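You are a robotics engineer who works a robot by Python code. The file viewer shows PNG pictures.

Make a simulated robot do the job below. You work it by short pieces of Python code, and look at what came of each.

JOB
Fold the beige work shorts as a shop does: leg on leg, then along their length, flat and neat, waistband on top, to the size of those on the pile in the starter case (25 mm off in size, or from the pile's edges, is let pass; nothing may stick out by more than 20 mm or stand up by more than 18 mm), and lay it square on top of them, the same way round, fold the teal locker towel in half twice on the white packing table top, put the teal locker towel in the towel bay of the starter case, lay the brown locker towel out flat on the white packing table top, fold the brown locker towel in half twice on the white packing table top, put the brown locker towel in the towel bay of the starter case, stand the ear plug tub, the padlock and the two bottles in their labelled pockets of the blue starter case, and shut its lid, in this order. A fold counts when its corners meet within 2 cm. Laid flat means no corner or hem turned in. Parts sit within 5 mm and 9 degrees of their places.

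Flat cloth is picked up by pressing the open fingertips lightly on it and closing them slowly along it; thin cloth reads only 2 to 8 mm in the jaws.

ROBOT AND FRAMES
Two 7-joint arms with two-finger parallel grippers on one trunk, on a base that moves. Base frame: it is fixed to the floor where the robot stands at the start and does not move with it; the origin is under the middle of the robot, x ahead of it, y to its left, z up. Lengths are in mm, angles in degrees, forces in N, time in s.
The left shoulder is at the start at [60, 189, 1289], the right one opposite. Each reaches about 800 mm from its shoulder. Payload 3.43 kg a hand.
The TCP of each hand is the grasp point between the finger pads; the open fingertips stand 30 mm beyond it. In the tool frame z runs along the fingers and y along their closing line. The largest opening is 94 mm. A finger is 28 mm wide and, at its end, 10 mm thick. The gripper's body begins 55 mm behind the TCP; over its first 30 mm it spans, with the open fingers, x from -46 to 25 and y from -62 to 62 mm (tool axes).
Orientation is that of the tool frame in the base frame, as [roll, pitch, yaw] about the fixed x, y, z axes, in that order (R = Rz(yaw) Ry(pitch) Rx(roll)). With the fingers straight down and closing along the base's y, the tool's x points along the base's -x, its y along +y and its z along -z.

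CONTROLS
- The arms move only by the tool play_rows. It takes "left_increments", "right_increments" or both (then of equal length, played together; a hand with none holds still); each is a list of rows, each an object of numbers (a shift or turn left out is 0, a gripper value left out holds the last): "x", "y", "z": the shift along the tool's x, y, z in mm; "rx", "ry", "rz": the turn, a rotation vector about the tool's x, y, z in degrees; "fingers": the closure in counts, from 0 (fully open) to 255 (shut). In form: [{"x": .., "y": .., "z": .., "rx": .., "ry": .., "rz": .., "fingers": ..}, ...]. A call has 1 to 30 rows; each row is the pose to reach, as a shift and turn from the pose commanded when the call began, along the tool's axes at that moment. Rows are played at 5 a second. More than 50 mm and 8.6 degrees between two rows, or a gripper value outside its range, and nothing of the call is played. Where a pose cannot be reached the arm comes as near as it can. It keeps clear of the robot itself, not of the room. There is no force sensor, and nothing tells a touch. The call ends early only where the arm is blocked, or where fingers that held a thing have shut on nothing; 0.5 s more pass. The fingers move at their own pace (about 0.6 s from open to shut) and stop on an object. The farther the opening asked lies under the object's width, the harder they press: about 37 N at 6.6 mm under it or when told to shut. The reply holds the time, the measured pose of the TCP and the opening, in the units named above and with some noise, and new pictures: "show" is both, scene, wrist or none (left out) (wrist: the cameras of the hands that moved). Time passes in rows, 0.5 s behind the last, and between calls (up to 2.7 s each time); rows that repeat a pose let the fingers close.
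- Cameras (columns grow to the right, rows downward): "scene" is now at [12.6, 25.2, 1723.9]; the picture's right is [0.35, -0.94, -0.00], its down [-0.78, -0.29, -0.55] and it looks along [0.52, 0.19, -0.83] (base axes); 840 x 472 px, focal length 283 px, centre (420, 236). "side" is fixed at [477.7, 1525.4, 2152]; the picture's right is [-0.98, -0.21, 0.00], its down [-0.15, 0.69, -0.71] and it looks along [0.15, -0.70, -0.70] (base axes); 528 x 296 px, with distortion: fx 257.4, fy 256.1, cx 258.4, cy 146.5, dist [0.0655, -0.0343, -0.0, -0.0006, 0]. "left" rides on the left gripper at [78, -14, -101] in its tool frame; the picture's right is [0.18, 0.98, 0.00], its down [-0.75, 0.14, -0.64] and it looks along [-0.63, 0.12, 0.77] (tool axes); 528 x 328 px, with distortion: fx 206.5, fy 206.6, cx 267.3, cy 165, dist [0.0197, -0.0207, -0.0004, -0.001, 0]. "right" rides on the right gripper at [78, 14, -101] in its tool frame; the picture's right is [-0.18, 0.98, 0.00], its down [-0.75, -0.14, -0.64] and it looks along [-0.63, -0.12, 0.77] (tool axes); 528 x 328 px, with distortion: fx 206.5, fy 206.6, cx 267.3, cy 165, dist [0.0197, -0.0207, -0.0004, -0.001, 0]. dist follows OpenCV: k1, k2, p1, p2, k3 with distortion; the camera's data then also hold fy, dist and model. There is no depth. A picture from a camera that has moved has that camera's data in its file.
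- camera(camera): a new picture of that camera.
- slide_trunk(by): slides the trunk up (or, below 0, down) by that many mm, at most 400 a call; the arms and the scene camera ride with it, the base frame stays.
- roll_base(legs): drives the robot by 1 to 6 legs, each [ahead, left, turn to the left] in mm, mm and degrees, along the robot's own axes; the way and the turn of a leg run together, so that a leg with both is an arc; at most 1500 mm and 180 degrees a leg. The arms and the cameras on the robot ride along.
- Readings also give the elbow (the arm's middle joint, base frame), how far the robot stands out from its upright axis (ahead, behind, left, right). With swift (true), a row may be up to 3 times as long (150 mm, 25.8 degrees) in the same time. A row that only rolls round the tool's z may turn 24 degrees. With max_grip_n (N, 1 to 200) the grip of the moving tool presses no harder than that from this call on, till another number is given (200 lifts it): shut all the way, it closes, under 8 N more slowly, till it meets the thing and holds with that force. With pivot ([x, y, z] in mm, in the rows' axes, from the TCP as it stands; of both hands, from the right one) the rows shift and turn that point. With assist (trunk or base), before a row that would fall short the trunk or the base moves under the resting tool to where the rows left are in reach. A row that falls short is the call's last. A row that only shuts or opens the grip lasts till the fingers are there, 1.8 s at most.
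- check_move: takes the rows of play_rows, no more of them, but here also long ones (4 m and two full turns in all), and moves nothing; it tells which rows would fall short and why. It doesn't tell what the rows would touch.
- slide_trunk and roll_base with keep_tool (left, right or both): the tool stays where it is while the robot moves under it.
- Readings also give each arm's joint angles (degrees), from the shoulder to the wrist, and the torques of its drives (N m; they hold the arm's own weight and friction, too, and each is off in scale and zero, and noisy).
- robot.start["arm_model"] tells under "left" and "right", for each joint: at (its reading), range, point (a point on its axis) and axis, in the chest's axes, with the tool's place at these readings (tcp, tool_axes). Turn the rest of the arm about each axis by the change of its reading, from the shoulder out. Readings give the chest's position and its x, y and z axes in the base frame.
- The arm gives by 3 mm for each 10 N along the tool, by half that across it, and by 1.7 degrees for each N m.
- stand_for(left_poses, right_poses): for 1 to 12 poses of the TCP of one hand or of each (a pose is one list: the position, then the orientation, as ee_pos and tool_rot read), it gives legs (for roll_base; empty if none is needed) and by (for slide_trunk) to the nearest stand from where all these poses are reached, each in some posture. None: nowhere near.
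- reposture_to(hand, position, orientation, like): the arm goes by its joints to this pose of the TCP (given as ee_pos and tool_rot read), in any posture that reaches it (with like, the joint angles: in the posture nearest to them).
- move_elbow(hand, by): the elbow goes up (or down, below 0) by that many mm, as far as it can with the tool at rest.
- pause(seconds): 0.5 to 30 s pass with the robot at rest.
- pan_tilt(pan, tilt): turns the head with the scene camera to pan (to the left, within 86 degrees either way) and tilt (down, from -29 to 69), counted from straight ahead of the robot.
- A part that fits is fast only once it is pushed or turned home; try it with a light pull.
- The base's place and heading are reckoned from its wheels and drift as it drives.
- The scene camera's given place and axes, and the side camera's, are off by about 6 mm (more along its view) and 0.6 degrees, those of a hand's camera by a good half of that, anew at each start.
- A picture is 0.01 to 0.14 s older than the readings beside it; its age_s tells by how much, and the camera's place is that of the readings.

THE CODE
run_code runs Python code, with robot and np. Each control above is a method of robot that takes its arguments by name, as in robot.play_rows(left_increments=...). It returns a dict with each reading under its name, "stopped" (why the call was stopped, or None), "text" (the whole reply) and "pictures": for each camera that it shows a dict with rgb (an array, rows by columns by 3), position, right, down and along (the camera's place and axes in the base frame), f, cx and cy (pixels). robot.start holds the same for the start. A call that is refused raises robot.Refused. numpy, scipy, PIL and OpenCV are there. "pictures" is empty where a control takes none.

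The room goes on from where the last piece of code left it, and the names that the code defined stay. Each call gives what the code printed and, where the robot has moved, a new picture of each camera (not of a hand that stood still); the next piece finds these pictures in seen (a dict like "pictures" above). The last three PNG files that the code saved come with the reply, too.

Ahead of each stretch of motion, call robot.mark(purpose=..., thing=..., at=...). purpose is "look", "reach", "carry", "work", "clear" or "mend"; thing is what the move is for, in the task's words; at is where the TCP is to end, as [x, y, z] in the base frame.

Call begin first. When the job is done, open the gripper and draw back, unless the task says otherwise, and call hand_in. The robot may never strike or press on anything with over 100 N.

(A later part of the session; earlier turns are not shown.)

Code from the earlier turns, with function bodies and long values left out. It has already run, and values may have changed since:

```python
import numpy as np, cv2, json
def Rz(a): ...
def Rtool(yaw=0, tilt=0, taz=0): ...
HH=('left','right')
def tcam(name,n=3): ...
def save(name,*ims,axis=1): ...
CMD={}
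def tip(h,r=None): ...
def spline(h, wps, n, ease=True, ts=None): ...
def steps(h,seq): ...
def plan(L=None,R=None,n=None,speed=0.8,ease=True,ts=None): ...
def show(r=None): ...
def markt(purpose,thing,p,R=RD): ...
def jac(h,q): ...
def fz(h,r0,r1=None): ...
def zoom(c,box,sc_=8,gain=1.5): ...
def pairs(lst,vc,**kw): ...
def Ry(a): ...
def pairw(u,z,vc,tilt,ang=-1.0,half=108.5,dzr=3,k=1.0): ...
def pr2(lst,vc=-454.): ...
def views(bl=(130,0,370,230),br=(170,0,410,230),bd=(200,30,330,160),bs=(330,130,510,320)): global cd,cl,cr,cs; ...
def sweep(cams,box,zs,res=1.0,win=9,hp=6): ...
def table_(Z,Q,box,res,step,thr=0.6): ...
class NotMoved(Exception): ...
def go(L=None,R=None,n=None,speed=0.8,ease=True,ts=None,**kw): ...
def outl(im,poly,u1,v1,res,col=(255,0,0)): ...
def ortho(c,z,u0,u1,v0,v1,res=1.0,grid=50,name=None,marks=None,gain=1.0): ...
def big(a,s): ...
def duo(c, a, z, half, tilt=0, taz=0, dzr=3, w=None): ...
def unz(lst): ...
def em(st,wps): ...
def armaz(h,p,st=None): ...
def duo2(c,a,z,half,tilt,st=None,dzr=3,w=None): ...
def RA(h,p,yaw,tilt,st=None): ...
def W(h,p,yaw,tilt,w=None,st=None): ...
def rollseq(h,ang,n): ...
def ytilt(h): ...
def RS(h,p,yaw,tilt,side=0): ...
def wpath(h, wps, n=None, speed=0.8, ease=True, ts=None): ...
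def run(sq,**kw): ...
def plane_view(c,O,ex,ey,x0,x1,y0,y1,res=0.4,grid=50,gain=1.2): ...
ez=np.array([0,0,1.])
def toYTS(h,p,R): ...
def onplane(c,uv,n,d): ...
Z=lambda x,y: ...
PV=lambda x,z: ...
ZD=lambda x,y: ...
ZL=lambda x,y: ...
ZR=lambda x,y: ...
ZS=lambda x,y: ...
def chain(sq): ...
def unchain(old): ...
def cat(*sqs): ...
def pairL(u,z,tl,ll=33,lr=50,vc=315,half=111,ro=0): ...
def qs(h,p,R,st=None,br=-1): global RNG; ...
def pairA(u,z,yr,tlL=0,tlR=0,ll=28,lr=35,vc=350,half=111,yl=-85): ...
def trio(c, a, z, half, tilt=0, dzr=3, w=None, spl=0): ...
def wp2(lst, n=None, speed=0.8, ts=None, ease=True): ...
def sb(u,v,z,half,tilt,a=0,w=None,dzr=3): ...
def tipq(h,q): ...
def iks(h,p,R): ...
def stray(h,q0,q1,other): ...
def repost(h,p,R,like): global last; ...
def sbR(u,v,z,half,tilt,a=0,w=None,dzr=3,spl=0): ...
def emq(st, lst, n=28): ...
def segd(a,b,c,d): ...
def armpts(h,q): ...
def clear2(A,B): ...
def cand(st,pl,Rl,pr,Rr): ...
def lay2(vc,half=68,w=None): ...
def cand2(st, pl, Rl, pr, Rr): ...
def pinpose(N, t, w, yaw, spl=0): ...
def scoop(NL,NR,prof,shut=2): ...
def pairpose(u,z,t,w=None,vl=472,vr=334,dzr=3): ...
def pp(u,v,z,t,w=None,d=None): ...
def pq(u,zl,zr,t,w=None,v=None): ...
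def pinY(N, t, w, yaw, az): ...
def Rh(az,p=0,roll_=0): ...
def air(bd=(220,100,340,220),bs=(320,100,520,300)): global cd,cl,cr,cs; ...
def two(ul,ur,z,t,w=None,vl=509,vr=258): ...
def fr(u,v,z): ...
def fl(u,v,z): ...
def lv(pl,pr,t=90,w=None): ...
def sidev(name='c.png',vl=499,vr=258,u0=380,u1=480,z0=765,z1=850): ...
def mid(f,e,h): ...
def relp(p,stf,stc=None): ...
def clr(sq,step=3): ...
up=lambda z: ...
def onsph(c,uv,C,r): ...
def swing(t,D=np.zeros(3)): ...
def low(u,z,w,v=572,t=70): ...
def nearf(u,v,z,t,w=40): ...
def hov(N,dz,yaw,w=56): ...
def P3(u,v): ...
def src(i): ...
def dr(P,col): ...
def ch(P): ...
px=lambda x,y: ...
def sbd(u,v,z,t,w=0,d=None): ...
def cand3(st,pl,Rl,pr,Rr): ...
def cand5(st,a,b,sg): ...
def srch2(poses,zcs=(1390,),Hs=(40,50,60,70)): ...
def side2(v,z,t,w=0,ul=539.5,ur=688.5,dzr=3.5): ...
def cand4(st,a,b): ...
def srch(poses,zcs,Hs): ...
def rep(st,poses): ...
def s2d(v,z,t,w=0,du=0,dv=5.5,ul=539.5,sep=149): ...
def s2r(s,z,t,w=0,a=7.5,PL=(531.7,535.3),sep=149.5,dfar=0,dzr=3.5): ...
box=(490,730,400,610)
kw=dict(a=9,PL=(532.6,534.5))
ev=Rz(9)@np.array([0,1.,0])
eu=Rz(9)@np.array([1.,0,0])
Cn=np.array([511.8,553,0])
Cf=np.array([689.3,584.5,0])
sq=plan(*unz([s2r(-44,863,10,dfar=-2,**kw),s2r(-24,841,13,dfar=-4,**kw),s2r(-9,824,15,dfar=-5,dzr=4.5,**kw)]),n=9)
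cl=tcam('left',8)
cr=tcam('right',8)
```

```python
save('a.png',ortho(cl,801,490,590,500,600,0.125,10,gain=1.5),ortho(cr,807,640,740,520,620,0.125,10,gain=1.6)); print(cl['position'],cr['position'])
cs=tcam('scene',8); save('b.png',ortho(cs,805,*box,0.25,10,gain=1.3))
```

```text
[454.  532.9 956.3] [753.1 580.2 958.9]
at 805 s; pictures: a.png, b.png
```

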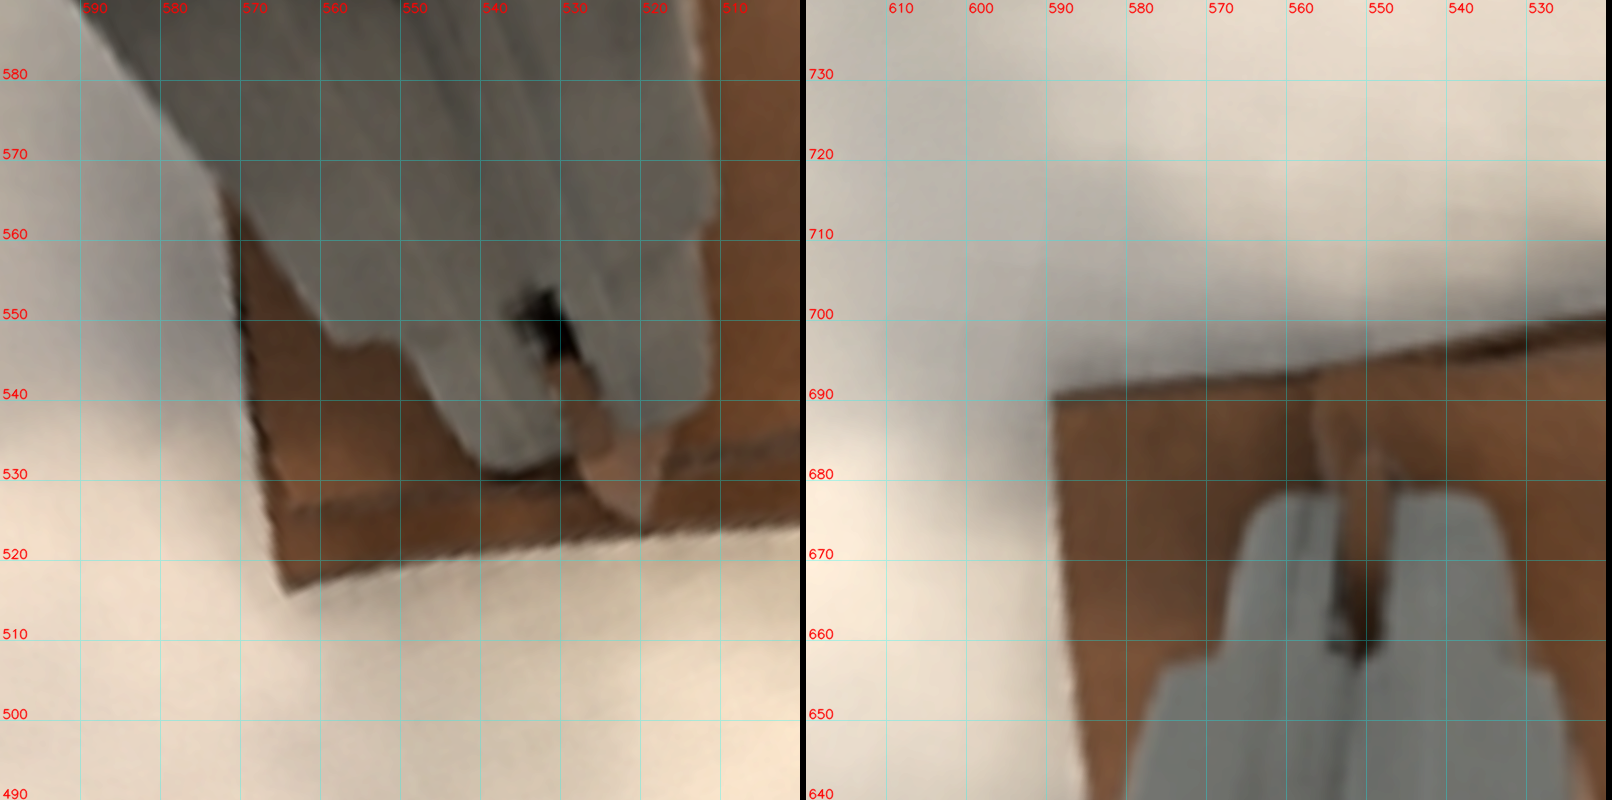

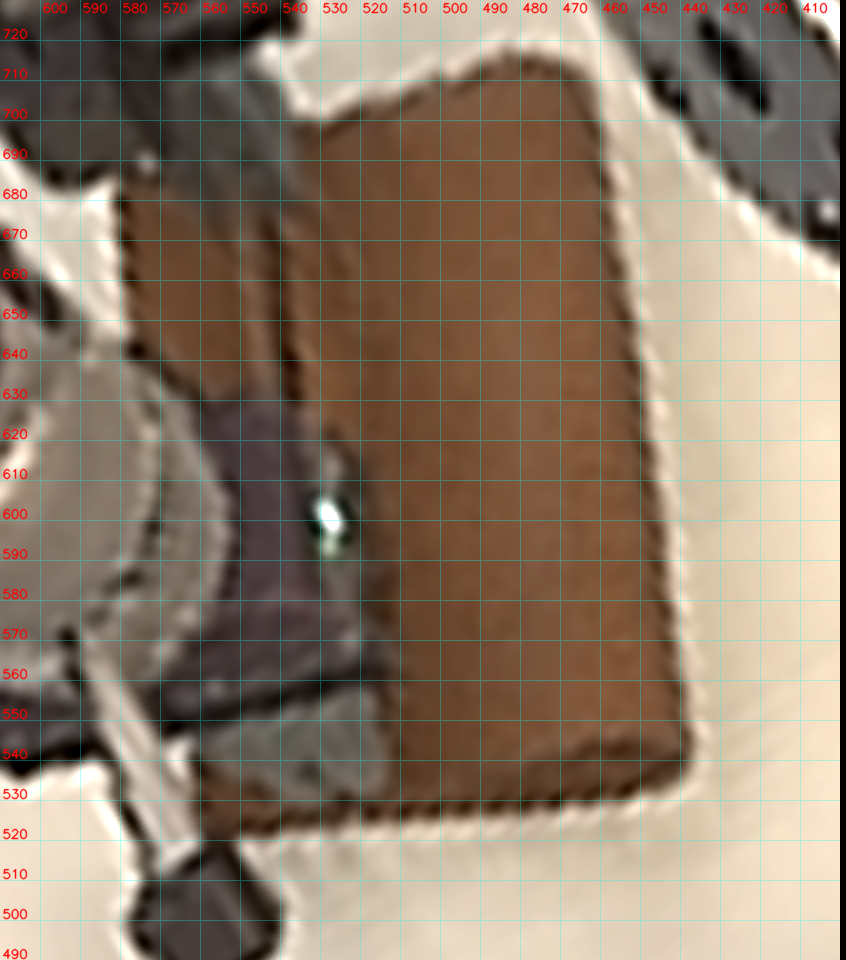

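```python
Cn=np.array([515.8,564,0]); Cf=np.array([690.8,589.3,0]); a_=6.3
ev=Rz(a_)@np.array([0,1.,0]); eu=Rz(a_)@np.array([1.,0,0])
def s2c(sl,zl,sr,zr,t,w=0): return (Cn+17*eu+sl*ev+zl*ez,Rz(a_)@Rtool(0,t,-90),w),(Cf-12*eu+sr*ev+zr*ez,Rz(a_)@Rtool(180,t,-90),w)
pth=[s2c(-46,850,-54,845,12),s2c(-42,862,-57,850,11),s2c(-31,845,-48,839,13),s2c(-22.5,824,-37,826.5,14)]
print([round(np.linalg.norm(a[0]-b[0]),1) for a,b in pth])
sq=plan(*unz(pth),n=12); print(clr(sq,3))
run(sq); show()
cl=tcam('left',8);cr=tcam('right',8)
save('a.png',plane_view(cl,Cn,-ev,ez,-20,140,785,865,0.11,10,1.6),plane_view(cr,Cf,-ev,ez,-20,140,785,865,0.11,10,1.8),axis=0)
save('b.png',zoom(cl,(130,60,370,190),3.8,1.6),zoom(cr,(170,50,410,190),3.8,1.7))
```

```text
[np.float64(147.8), np.float64(148.5), np.float64(148.3), np.float64(148.0)]
[(126, 19, 40), (128, 19, 35), (130, 19, 41), (132, 20, 42)]
t 808.1 stop None stand [ 197.3  398.5   31.9 1315.4]
  left tip [534.9 544.  823.8] err [-0.3  0.5 -0.2] z [0.03, -0.24, -0.97] w 3.7 q [-30.6, 61.8, 47.4, 55.9, 46.9, 19.3, -40.5] tq [-0.83, -13.22, -7.75, -0.67, 0.04, 0.22, -0.06]
  right tip [682.6 552.2 827. ] err [-0.3  1.   0.5] z [0.03, -0.24, -0.97] w 3.7 q [-13.9, 79.7, 25.4, 43.7, -16.7, 41.3, -126.9] tq [-0.47, -15.56, -7.33, -4.72, -0.25, -0.03, 0.04]
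at 808 s; pictures: scene, right, left, side, a.png, b.png
```

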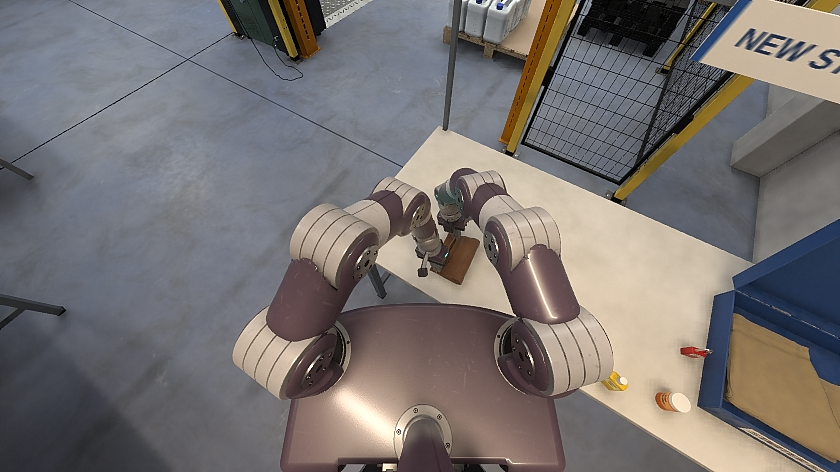

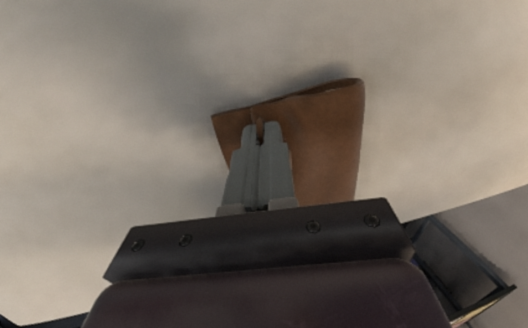

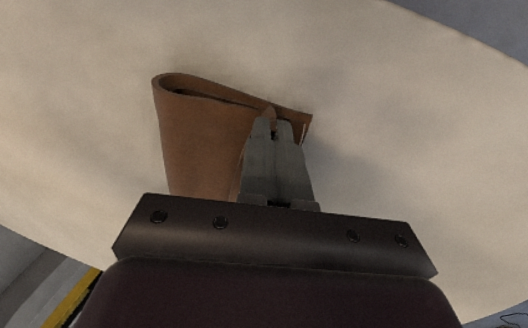

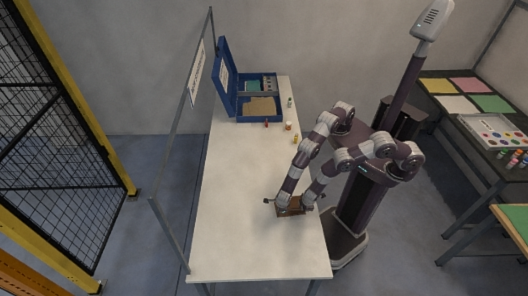

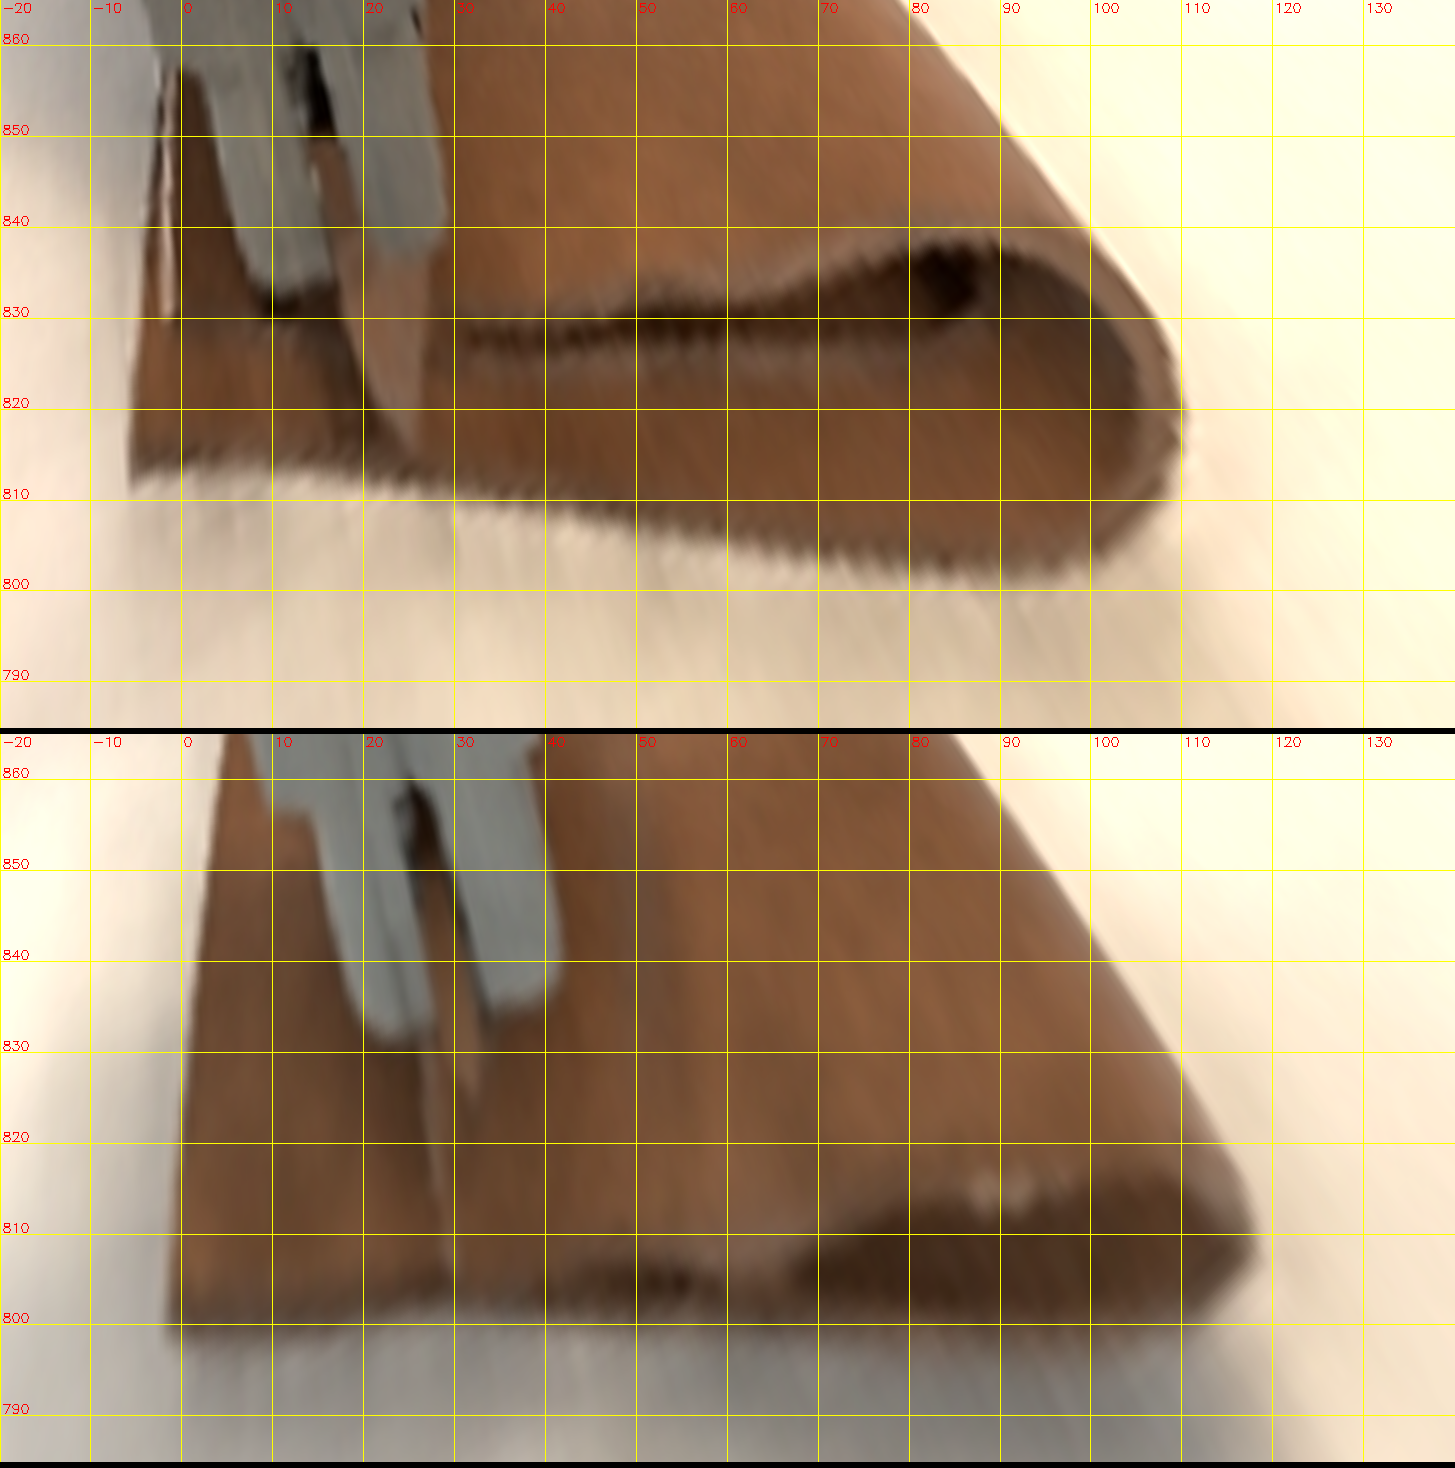

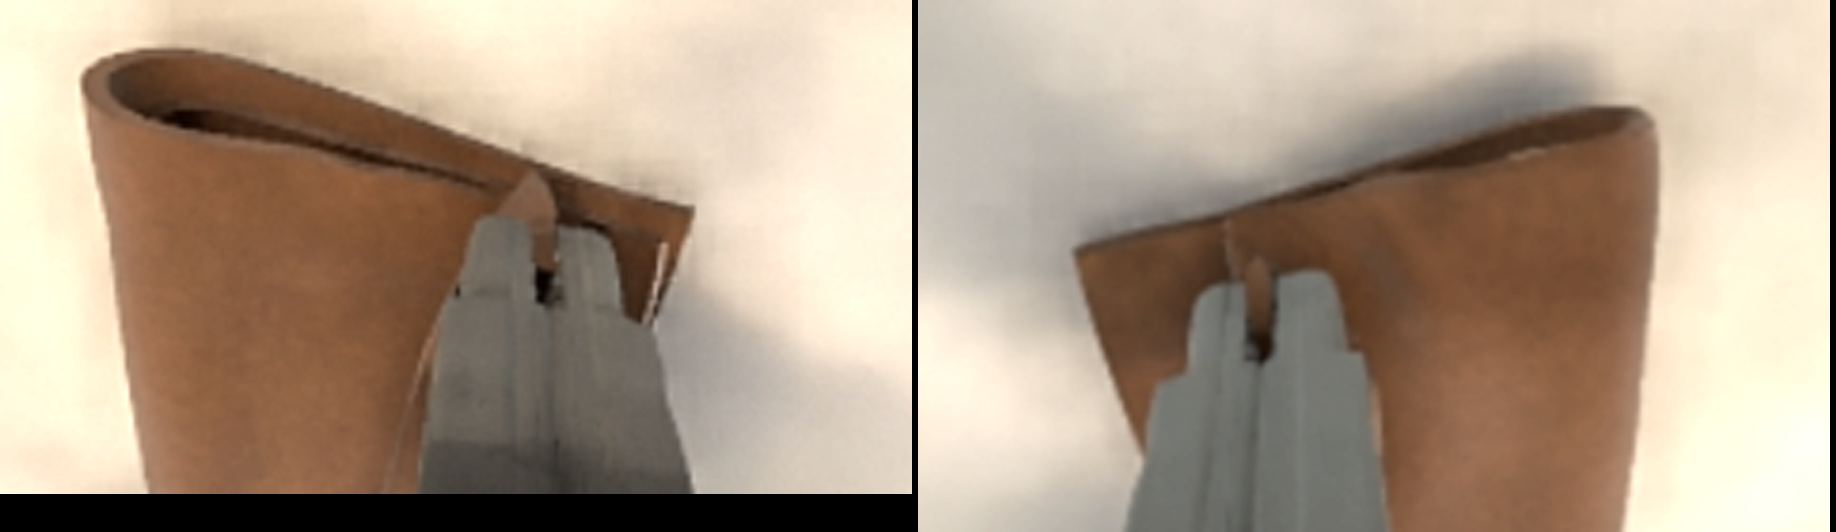

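```python
sq={}
for h in HH:
    p,R=CMD[h]; p=p+2.5*eu
    sq[h]=[(p+1*ev+2*ez,R,0),(p+6*ev+4*ez,R,14),(p+12*ev+7*ez,R,25),(p+16*ev+12*ez,R,32)]
    old=chain({h:sq[h]})
    R2=Rz(a_)@Rtool(0 if h=='left' else 180,3,-90)
    sq[h]+=spline(h,[(p+14*ev+30*ez,R,34),(p-18*ev+72*ez,R2,44)],6); unchain(old)
markt('clear','brown locker towel',sq['left'][-1][0],sq['left'][-1][1]); print(clr(sq,2))
run(sq); show()
cl=tcam('left',8);cr=tcam('right',8);cs=tcam('scene',6)
save('a.png',zoom(cl,(190,50,350,170),5.7,1.6),zoom(cr,(190,40,350,160),5.7,1.7))
save('b.png',ortho(cl,805,490,590,500,600,0.125,10,gain=1.5),ortho(cr,812,640,740,520,620,0.125,10,gain=1.6)); print(cl['position'],cr['position'])
```

```text
[(131, 20, 43), (130, 20, 45), (132, 20, 42), (133, 18, 33), (136, 20, 25)]
t 811.2 stop None stand [ 197.3  398.5   31.9 1314.7]
  left tip [538.9 527.  895.9] err [-0.7  1.1 -0.1] z [0.01, -0.05, -1.0] w 42.8 q [-39.6, 54.6, 30.9, 80.1, 12.1, 13.8, 2.0] tq [-0.32, -13.72, -10.15, -1.53, 0.07, 0.0, -0.02]
  right tip [687.3 533.8 898.7] err [-0.1  0.3  0.2] z [0.01, -0.06, -1.0] w 42.8 q [-7.4, 54.4, 39.0, 60.8, -6.6, 27.3, -141.0] tq [-1.08, -14.62, -7.08, -3.8, -0.22, 0.05, 0.08]
[ 462.4  509.5 1028.9] [ 763.5  535.9 1030.2]
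at 811 s; pictures: scene, right, left, side, a.png, b.png
```

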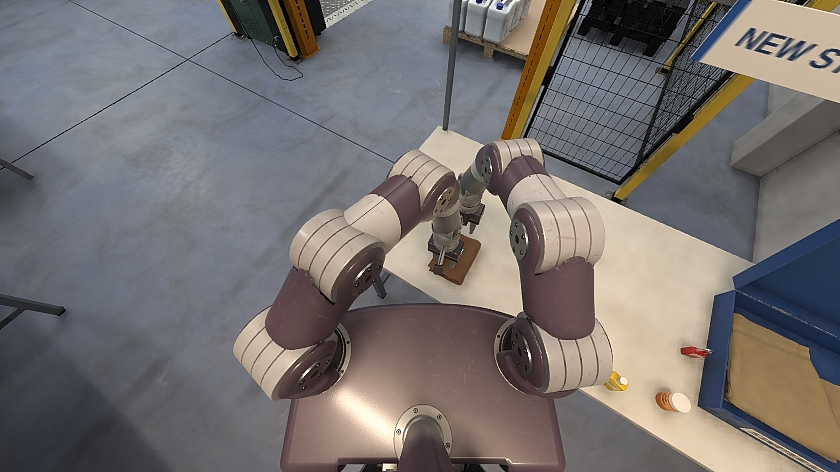

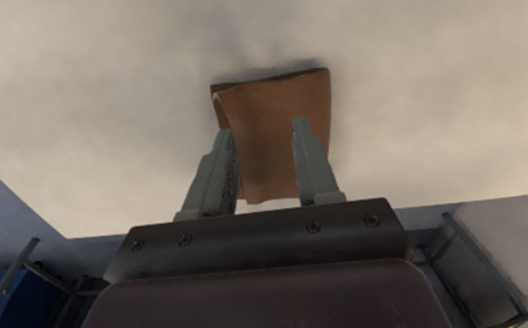

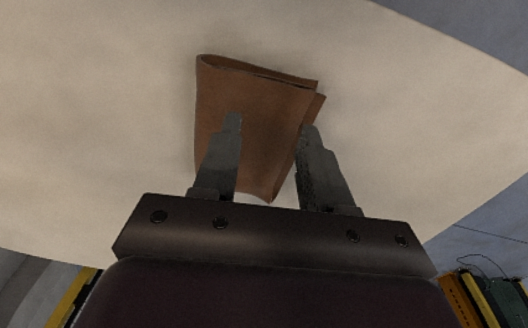

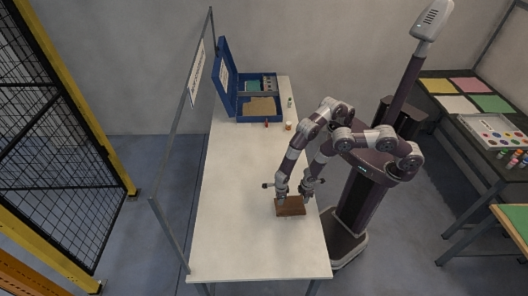

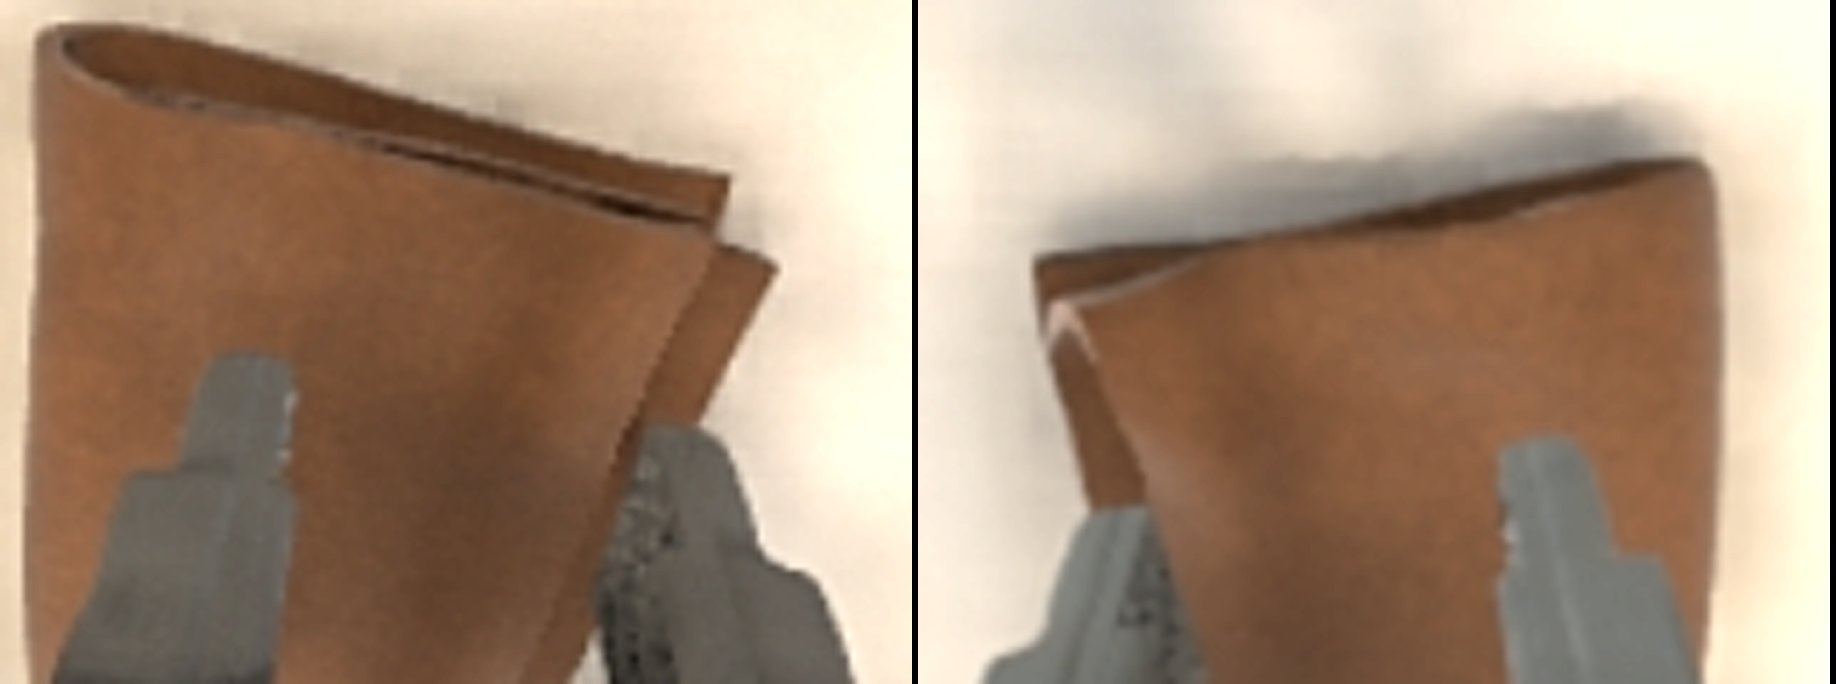

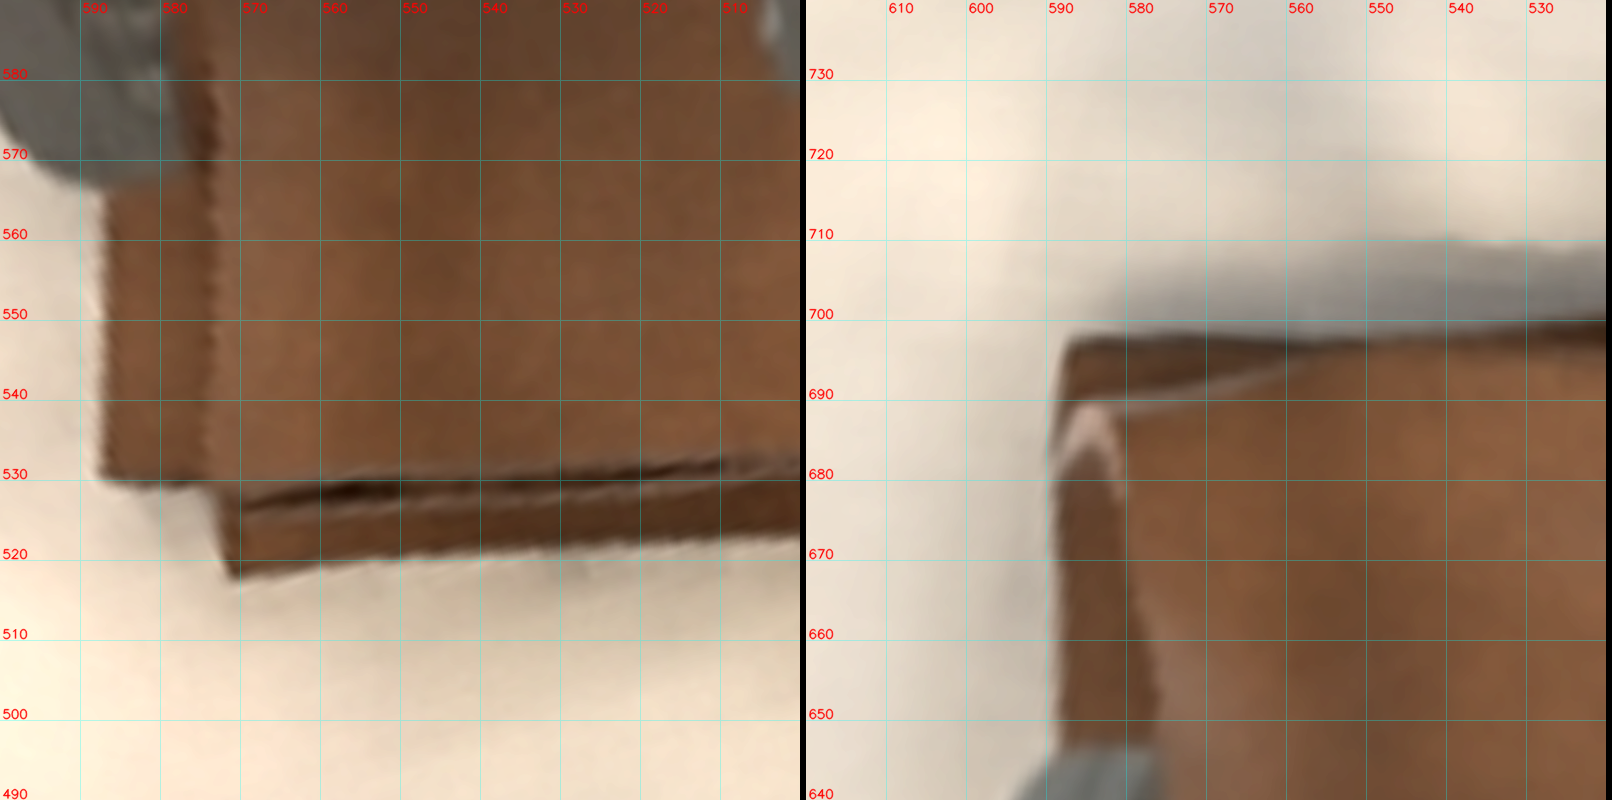

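```python
last=robot.pause(seconds=2.0)
cl=tcam('left',10);cr=tcam('right',8);cs=tcam('scene',10);cd=tcam('side',10)
save('a.png',zoom(cl,(300,70,340,110),22,1.6),zoom(cs,(420,250,460,290),22,1.4))
save('b.png',ortho(cl,805,490,730,420,610,0.25,10,gain=1.4),ortho(cr,810,490,730,420,610,0.25,10,gain=1.5))
CLf,CRf,CSf=cl,cr,cs
```

```text
at 813 s; pictures: scene, side, a.png, b.png
```

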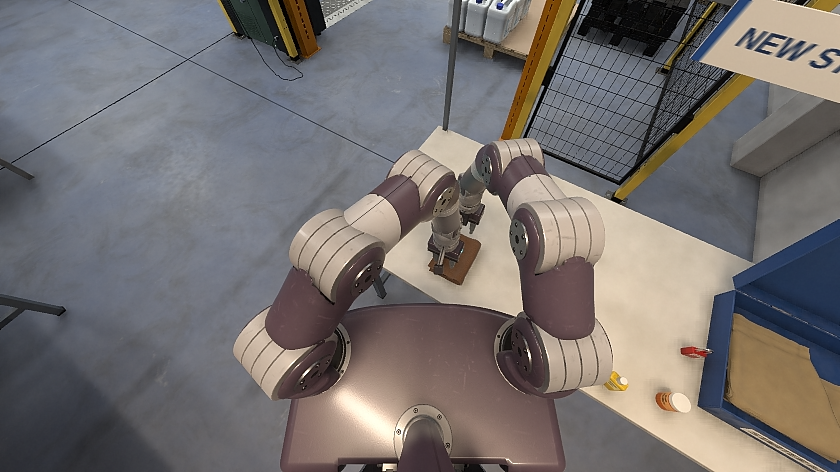

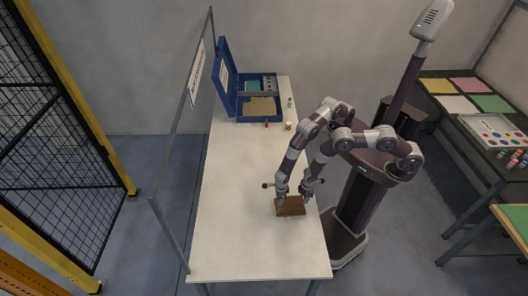

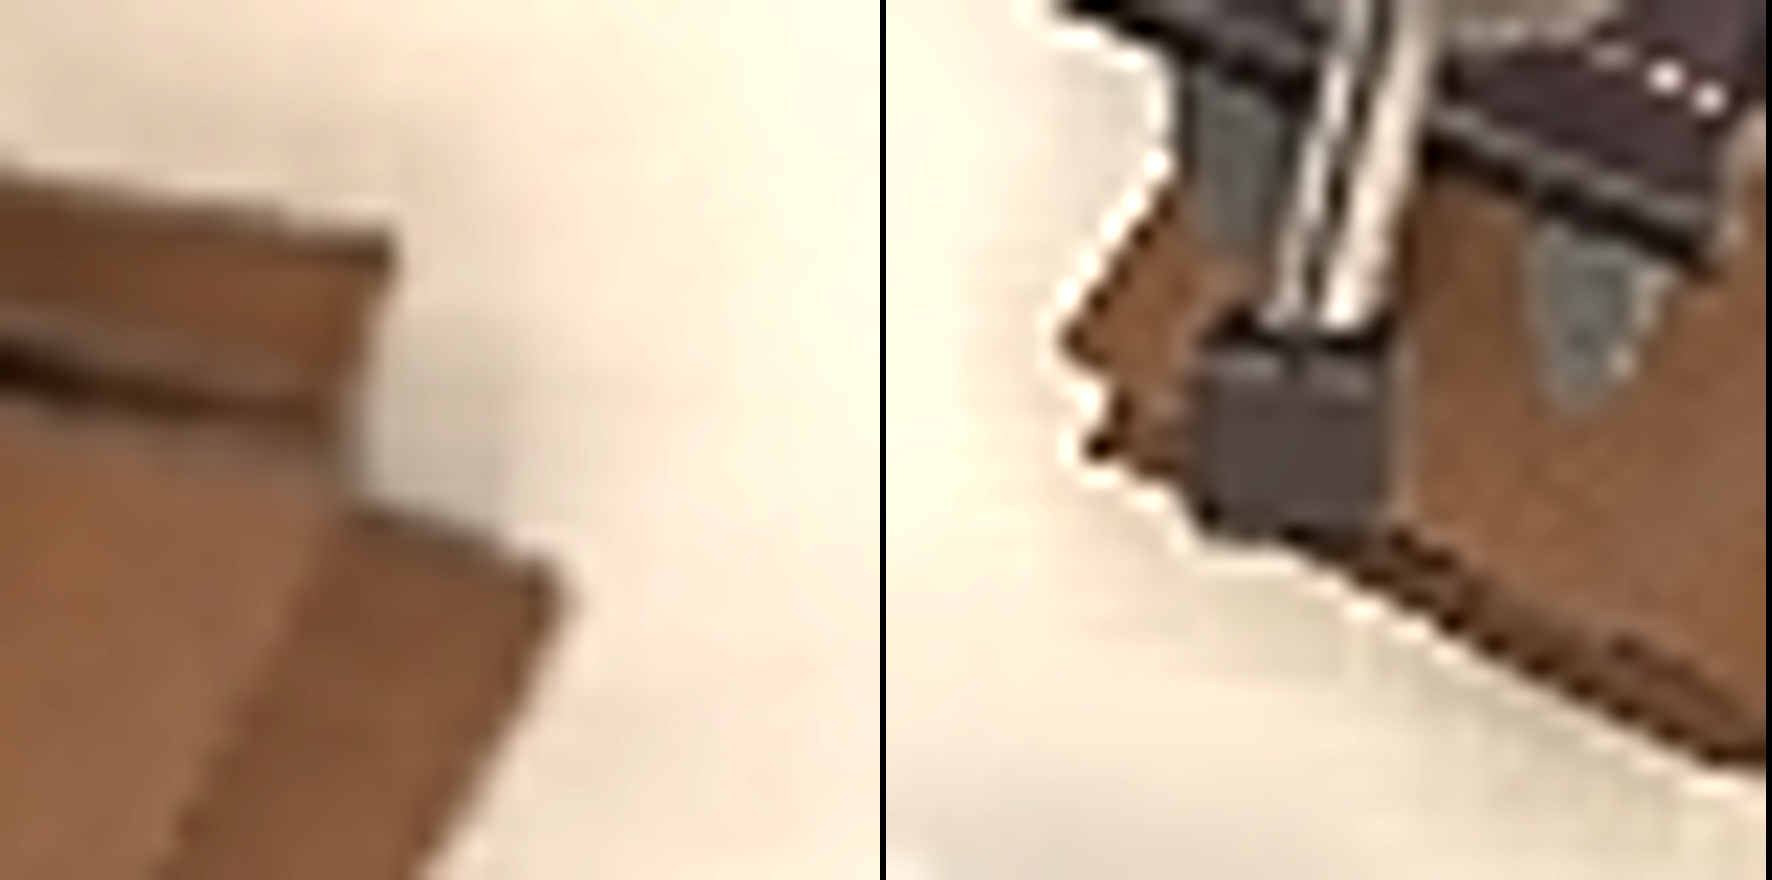

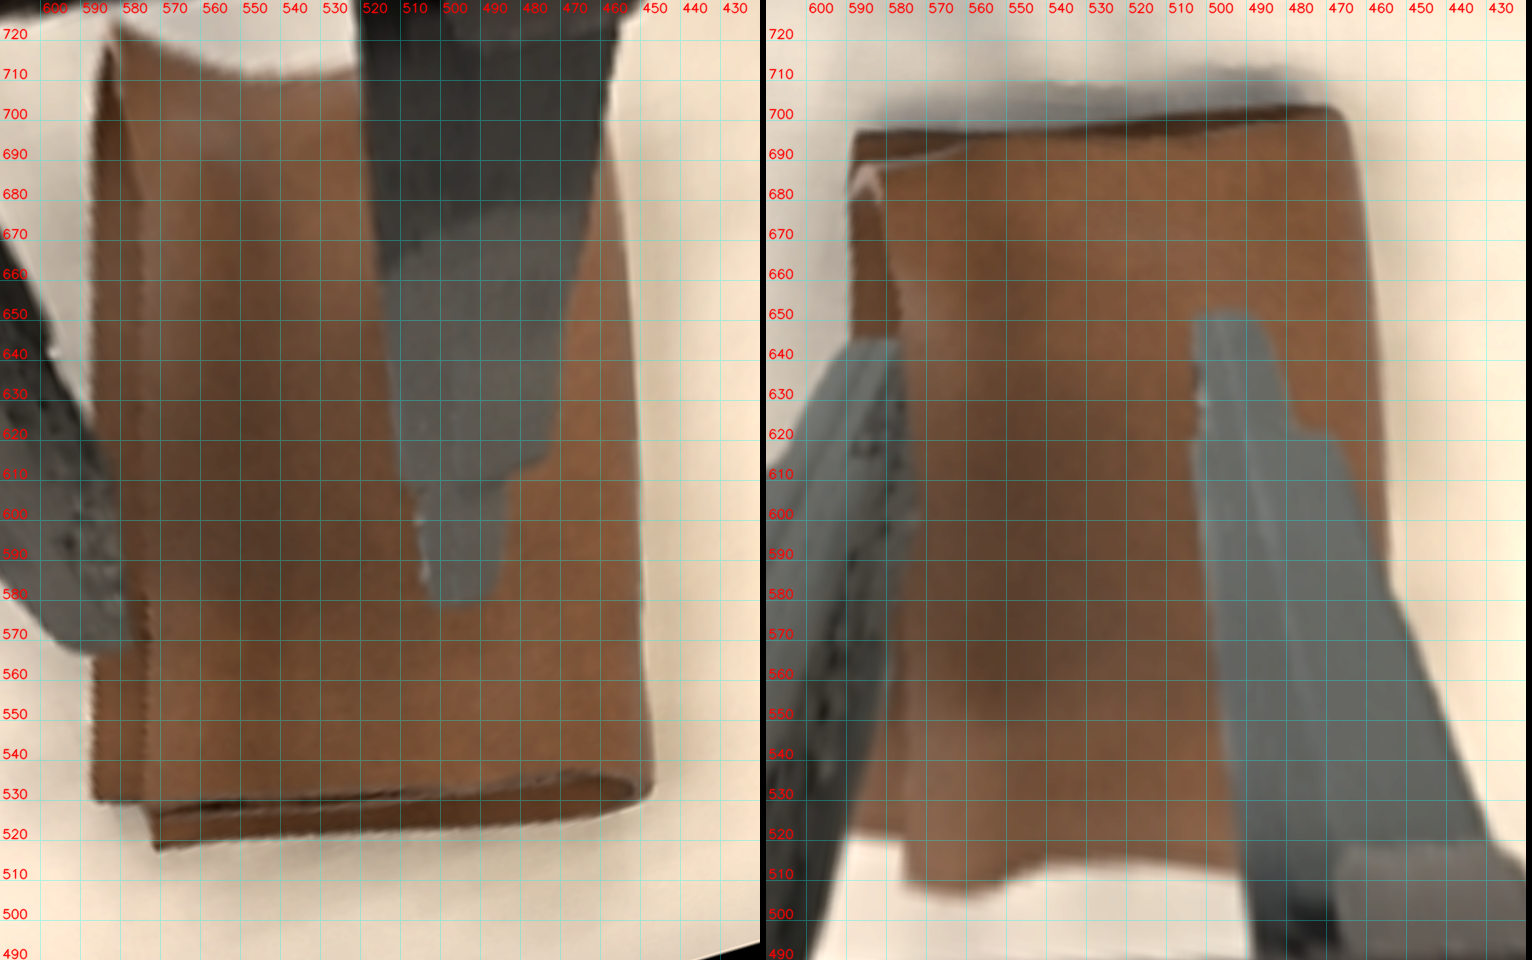

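```python
Ra=Rz(3)@Rtool(0); Rb=Rz(3)@Rtool(180)
pl=np.array([537,556,812.5]); pr=np.array([685,568,817.5])
markt('work','brown locker towel',pl,Ra)
r0=last
s1=plan([(pl+[0,-4,30],Ra,14),(pl,Ra,14)],[(pr+[0,-6,32],Rb,14),(pr,Rb,14)],n=8); print(clr(s1,3))
run(s1); show(); print(fz('left',r0),fz('right',r0))
cl=tcam('left',5);cr=tcam('right',5)
save('a.png',zoom(cl,(190,70,350,170),5.7,1.6),zoom(cr,(190,70,350,170),5.7,1.7))
```

```text
[(131, 13, 28), (130, 13, 28), (131, 13, 27)]
t 815.2 stop None stand [ 197.3  398.5   31.9 1315.5]
  left tip [535.5 557.2 812.9] err [-1.5  1.2  0.4] z [-0.01, -0.0, -1.0] w 13.9 q [-36.9, 72.9, 24.2, 72.0, 0.6, 11.0, 7.3] tq [-0.31, -13.96, -8.38, -0.75, -0.06, -0.06, 0.06]
  right tip [684.6 568.3 817.9] err [-0.4  0.3  0.4] z [-0.0, -0.0, -1.0] w 13.9 q [-9.5, 74.6, 32.2, 46.0, -0.4, 27.4, -140.9] tq [-0.6, -15.32, -6.46, -3.07, -0.13, -0.01, 0.01]
(np.float64(2.845256630501257), [-0.04, 0.39, 1.81, 0.38, -0.13, -0.07, 0.02]) (np.float64(-0.8047878910001192), [0.29, -1.05, 0.38, 0.69, 0.09, -0.11, 0.02])
at 815 s; pictures: scene, right, left, side, a.png
```

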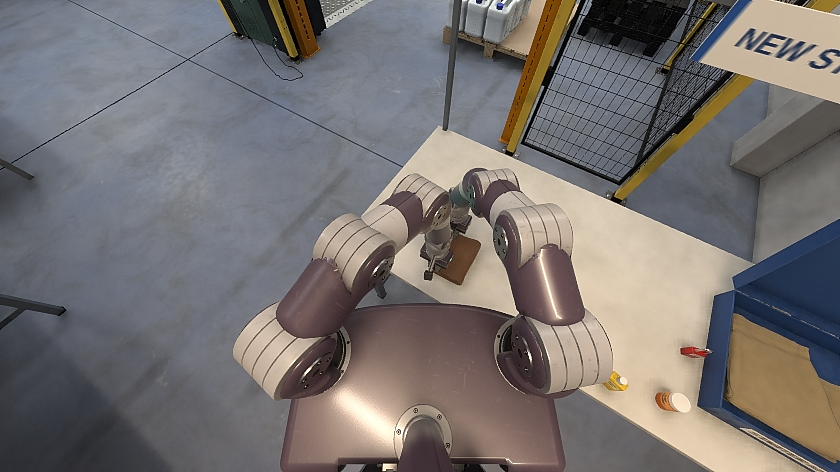

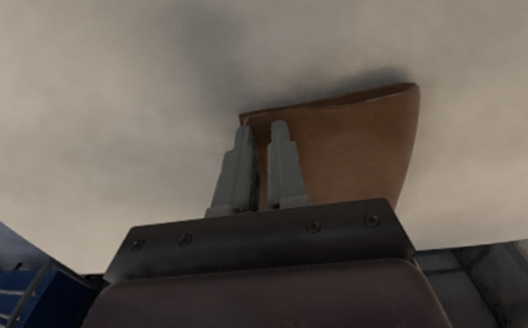

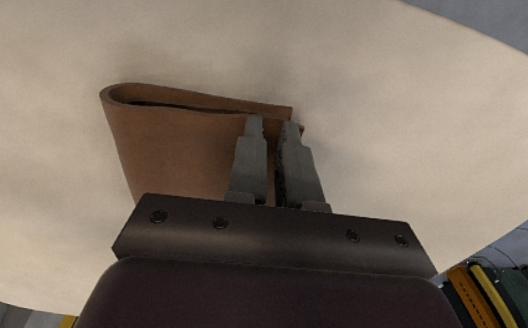

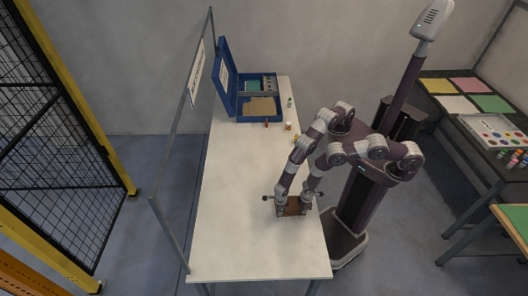

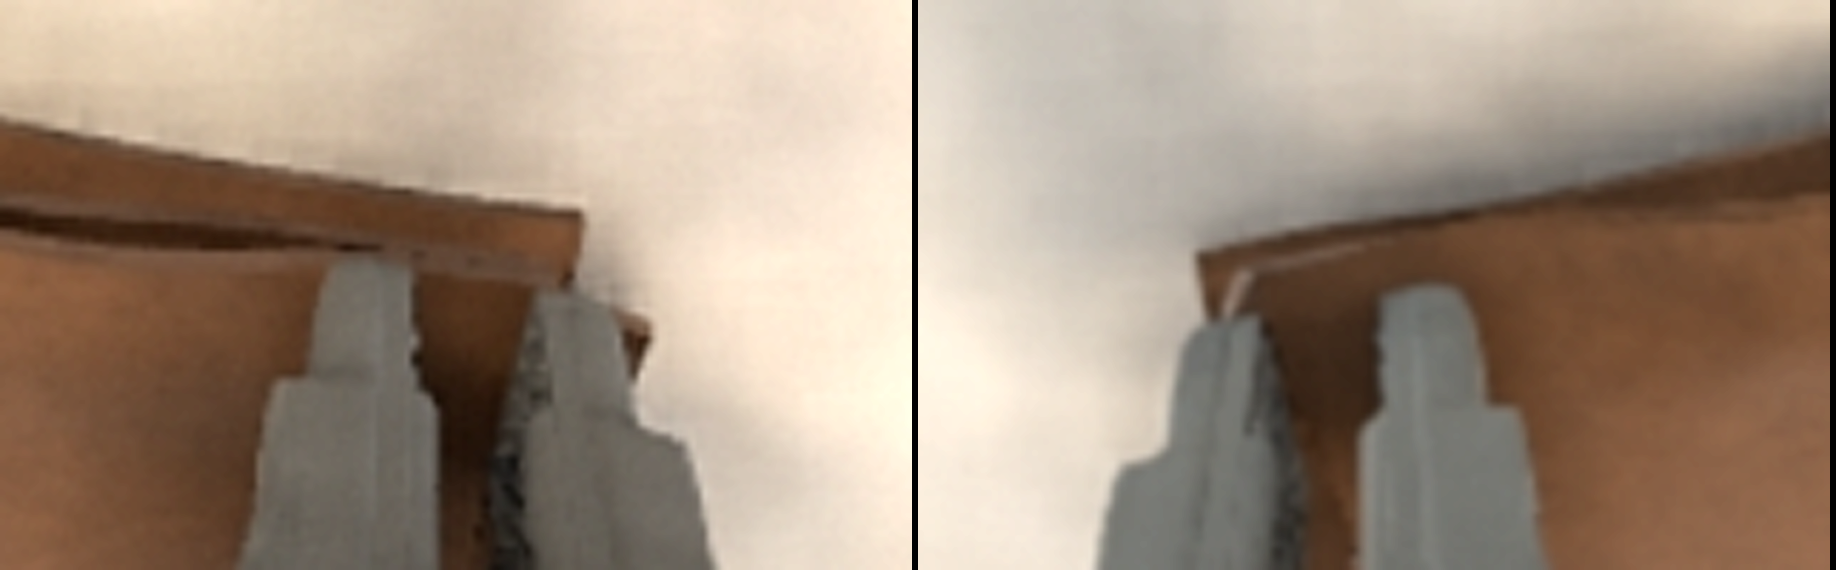

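```python
save('c.png',ortho(cl,803,495,575,520,600,0.1,10,gain=1.5),ortho(cr,810,650,730,530,610,0.1,10,gain=1.6)); print(cl['position'],cr['position']); CLp=cl
markt('clear','brown locker towel',pl+[0,0,60],Ra)
go([(pl+[0,0,22],Ra,14),(pl+[10,-6,60],Ra,52)],[(pr+[0,0,22],Rb,14),(pr+[12,-6,60],Rb,52)],n=7); last=robot.pause(seconds=1.0); show()
cl=tcam('left',10);cr=tcam('right',8)
save('a.png',zoom(cl,(170,50,350,170),5,1.6),zoom(cr,(190,40,370,160),5,1.7))
save('b.png',ortho(cl,805,490,730,420,610,0.25,10,gain=1.4),ortho(cr,810,490,730,420,610,0.25,10,gain=1.5)); print(cl['position'],cr['position'])
```

```text
[459.6 537.2 945.9] [762.2 558.6 948.3]
t 818.1 stop None stand [ 197.3  398.5   31.9 1315.4]
  left tip [545.9 551.6 872.7] err [-1.1  1.6  0.2] z [0.0, 0.0, -1.0] w 51.7 q [-37.7, 62.2, 24.7, 79.4, -0.2, 13.5, 9.0] tq [-0.89, -14.18, -9.72, -1.19, 0.03, 0.06, 0.0]
  right tip [696.4 562.7 877.9] err [-0.6  0.7  0.4] z [-0.0, 0.0, -1.0] w 51.7 q [-7.9, 62.3, 34.9, 54.2, 0.0, 28.4, -142.8] tq [-0.77, -15.37, -6.89, -3.81, -0.11, 0.07, -0.02]
[ 469.1  531.3 1005.2] [ 773.9  552.3 1008.2]
at 818 s; pictures: scene, right, left, side, c.png, a.png, b.png
```

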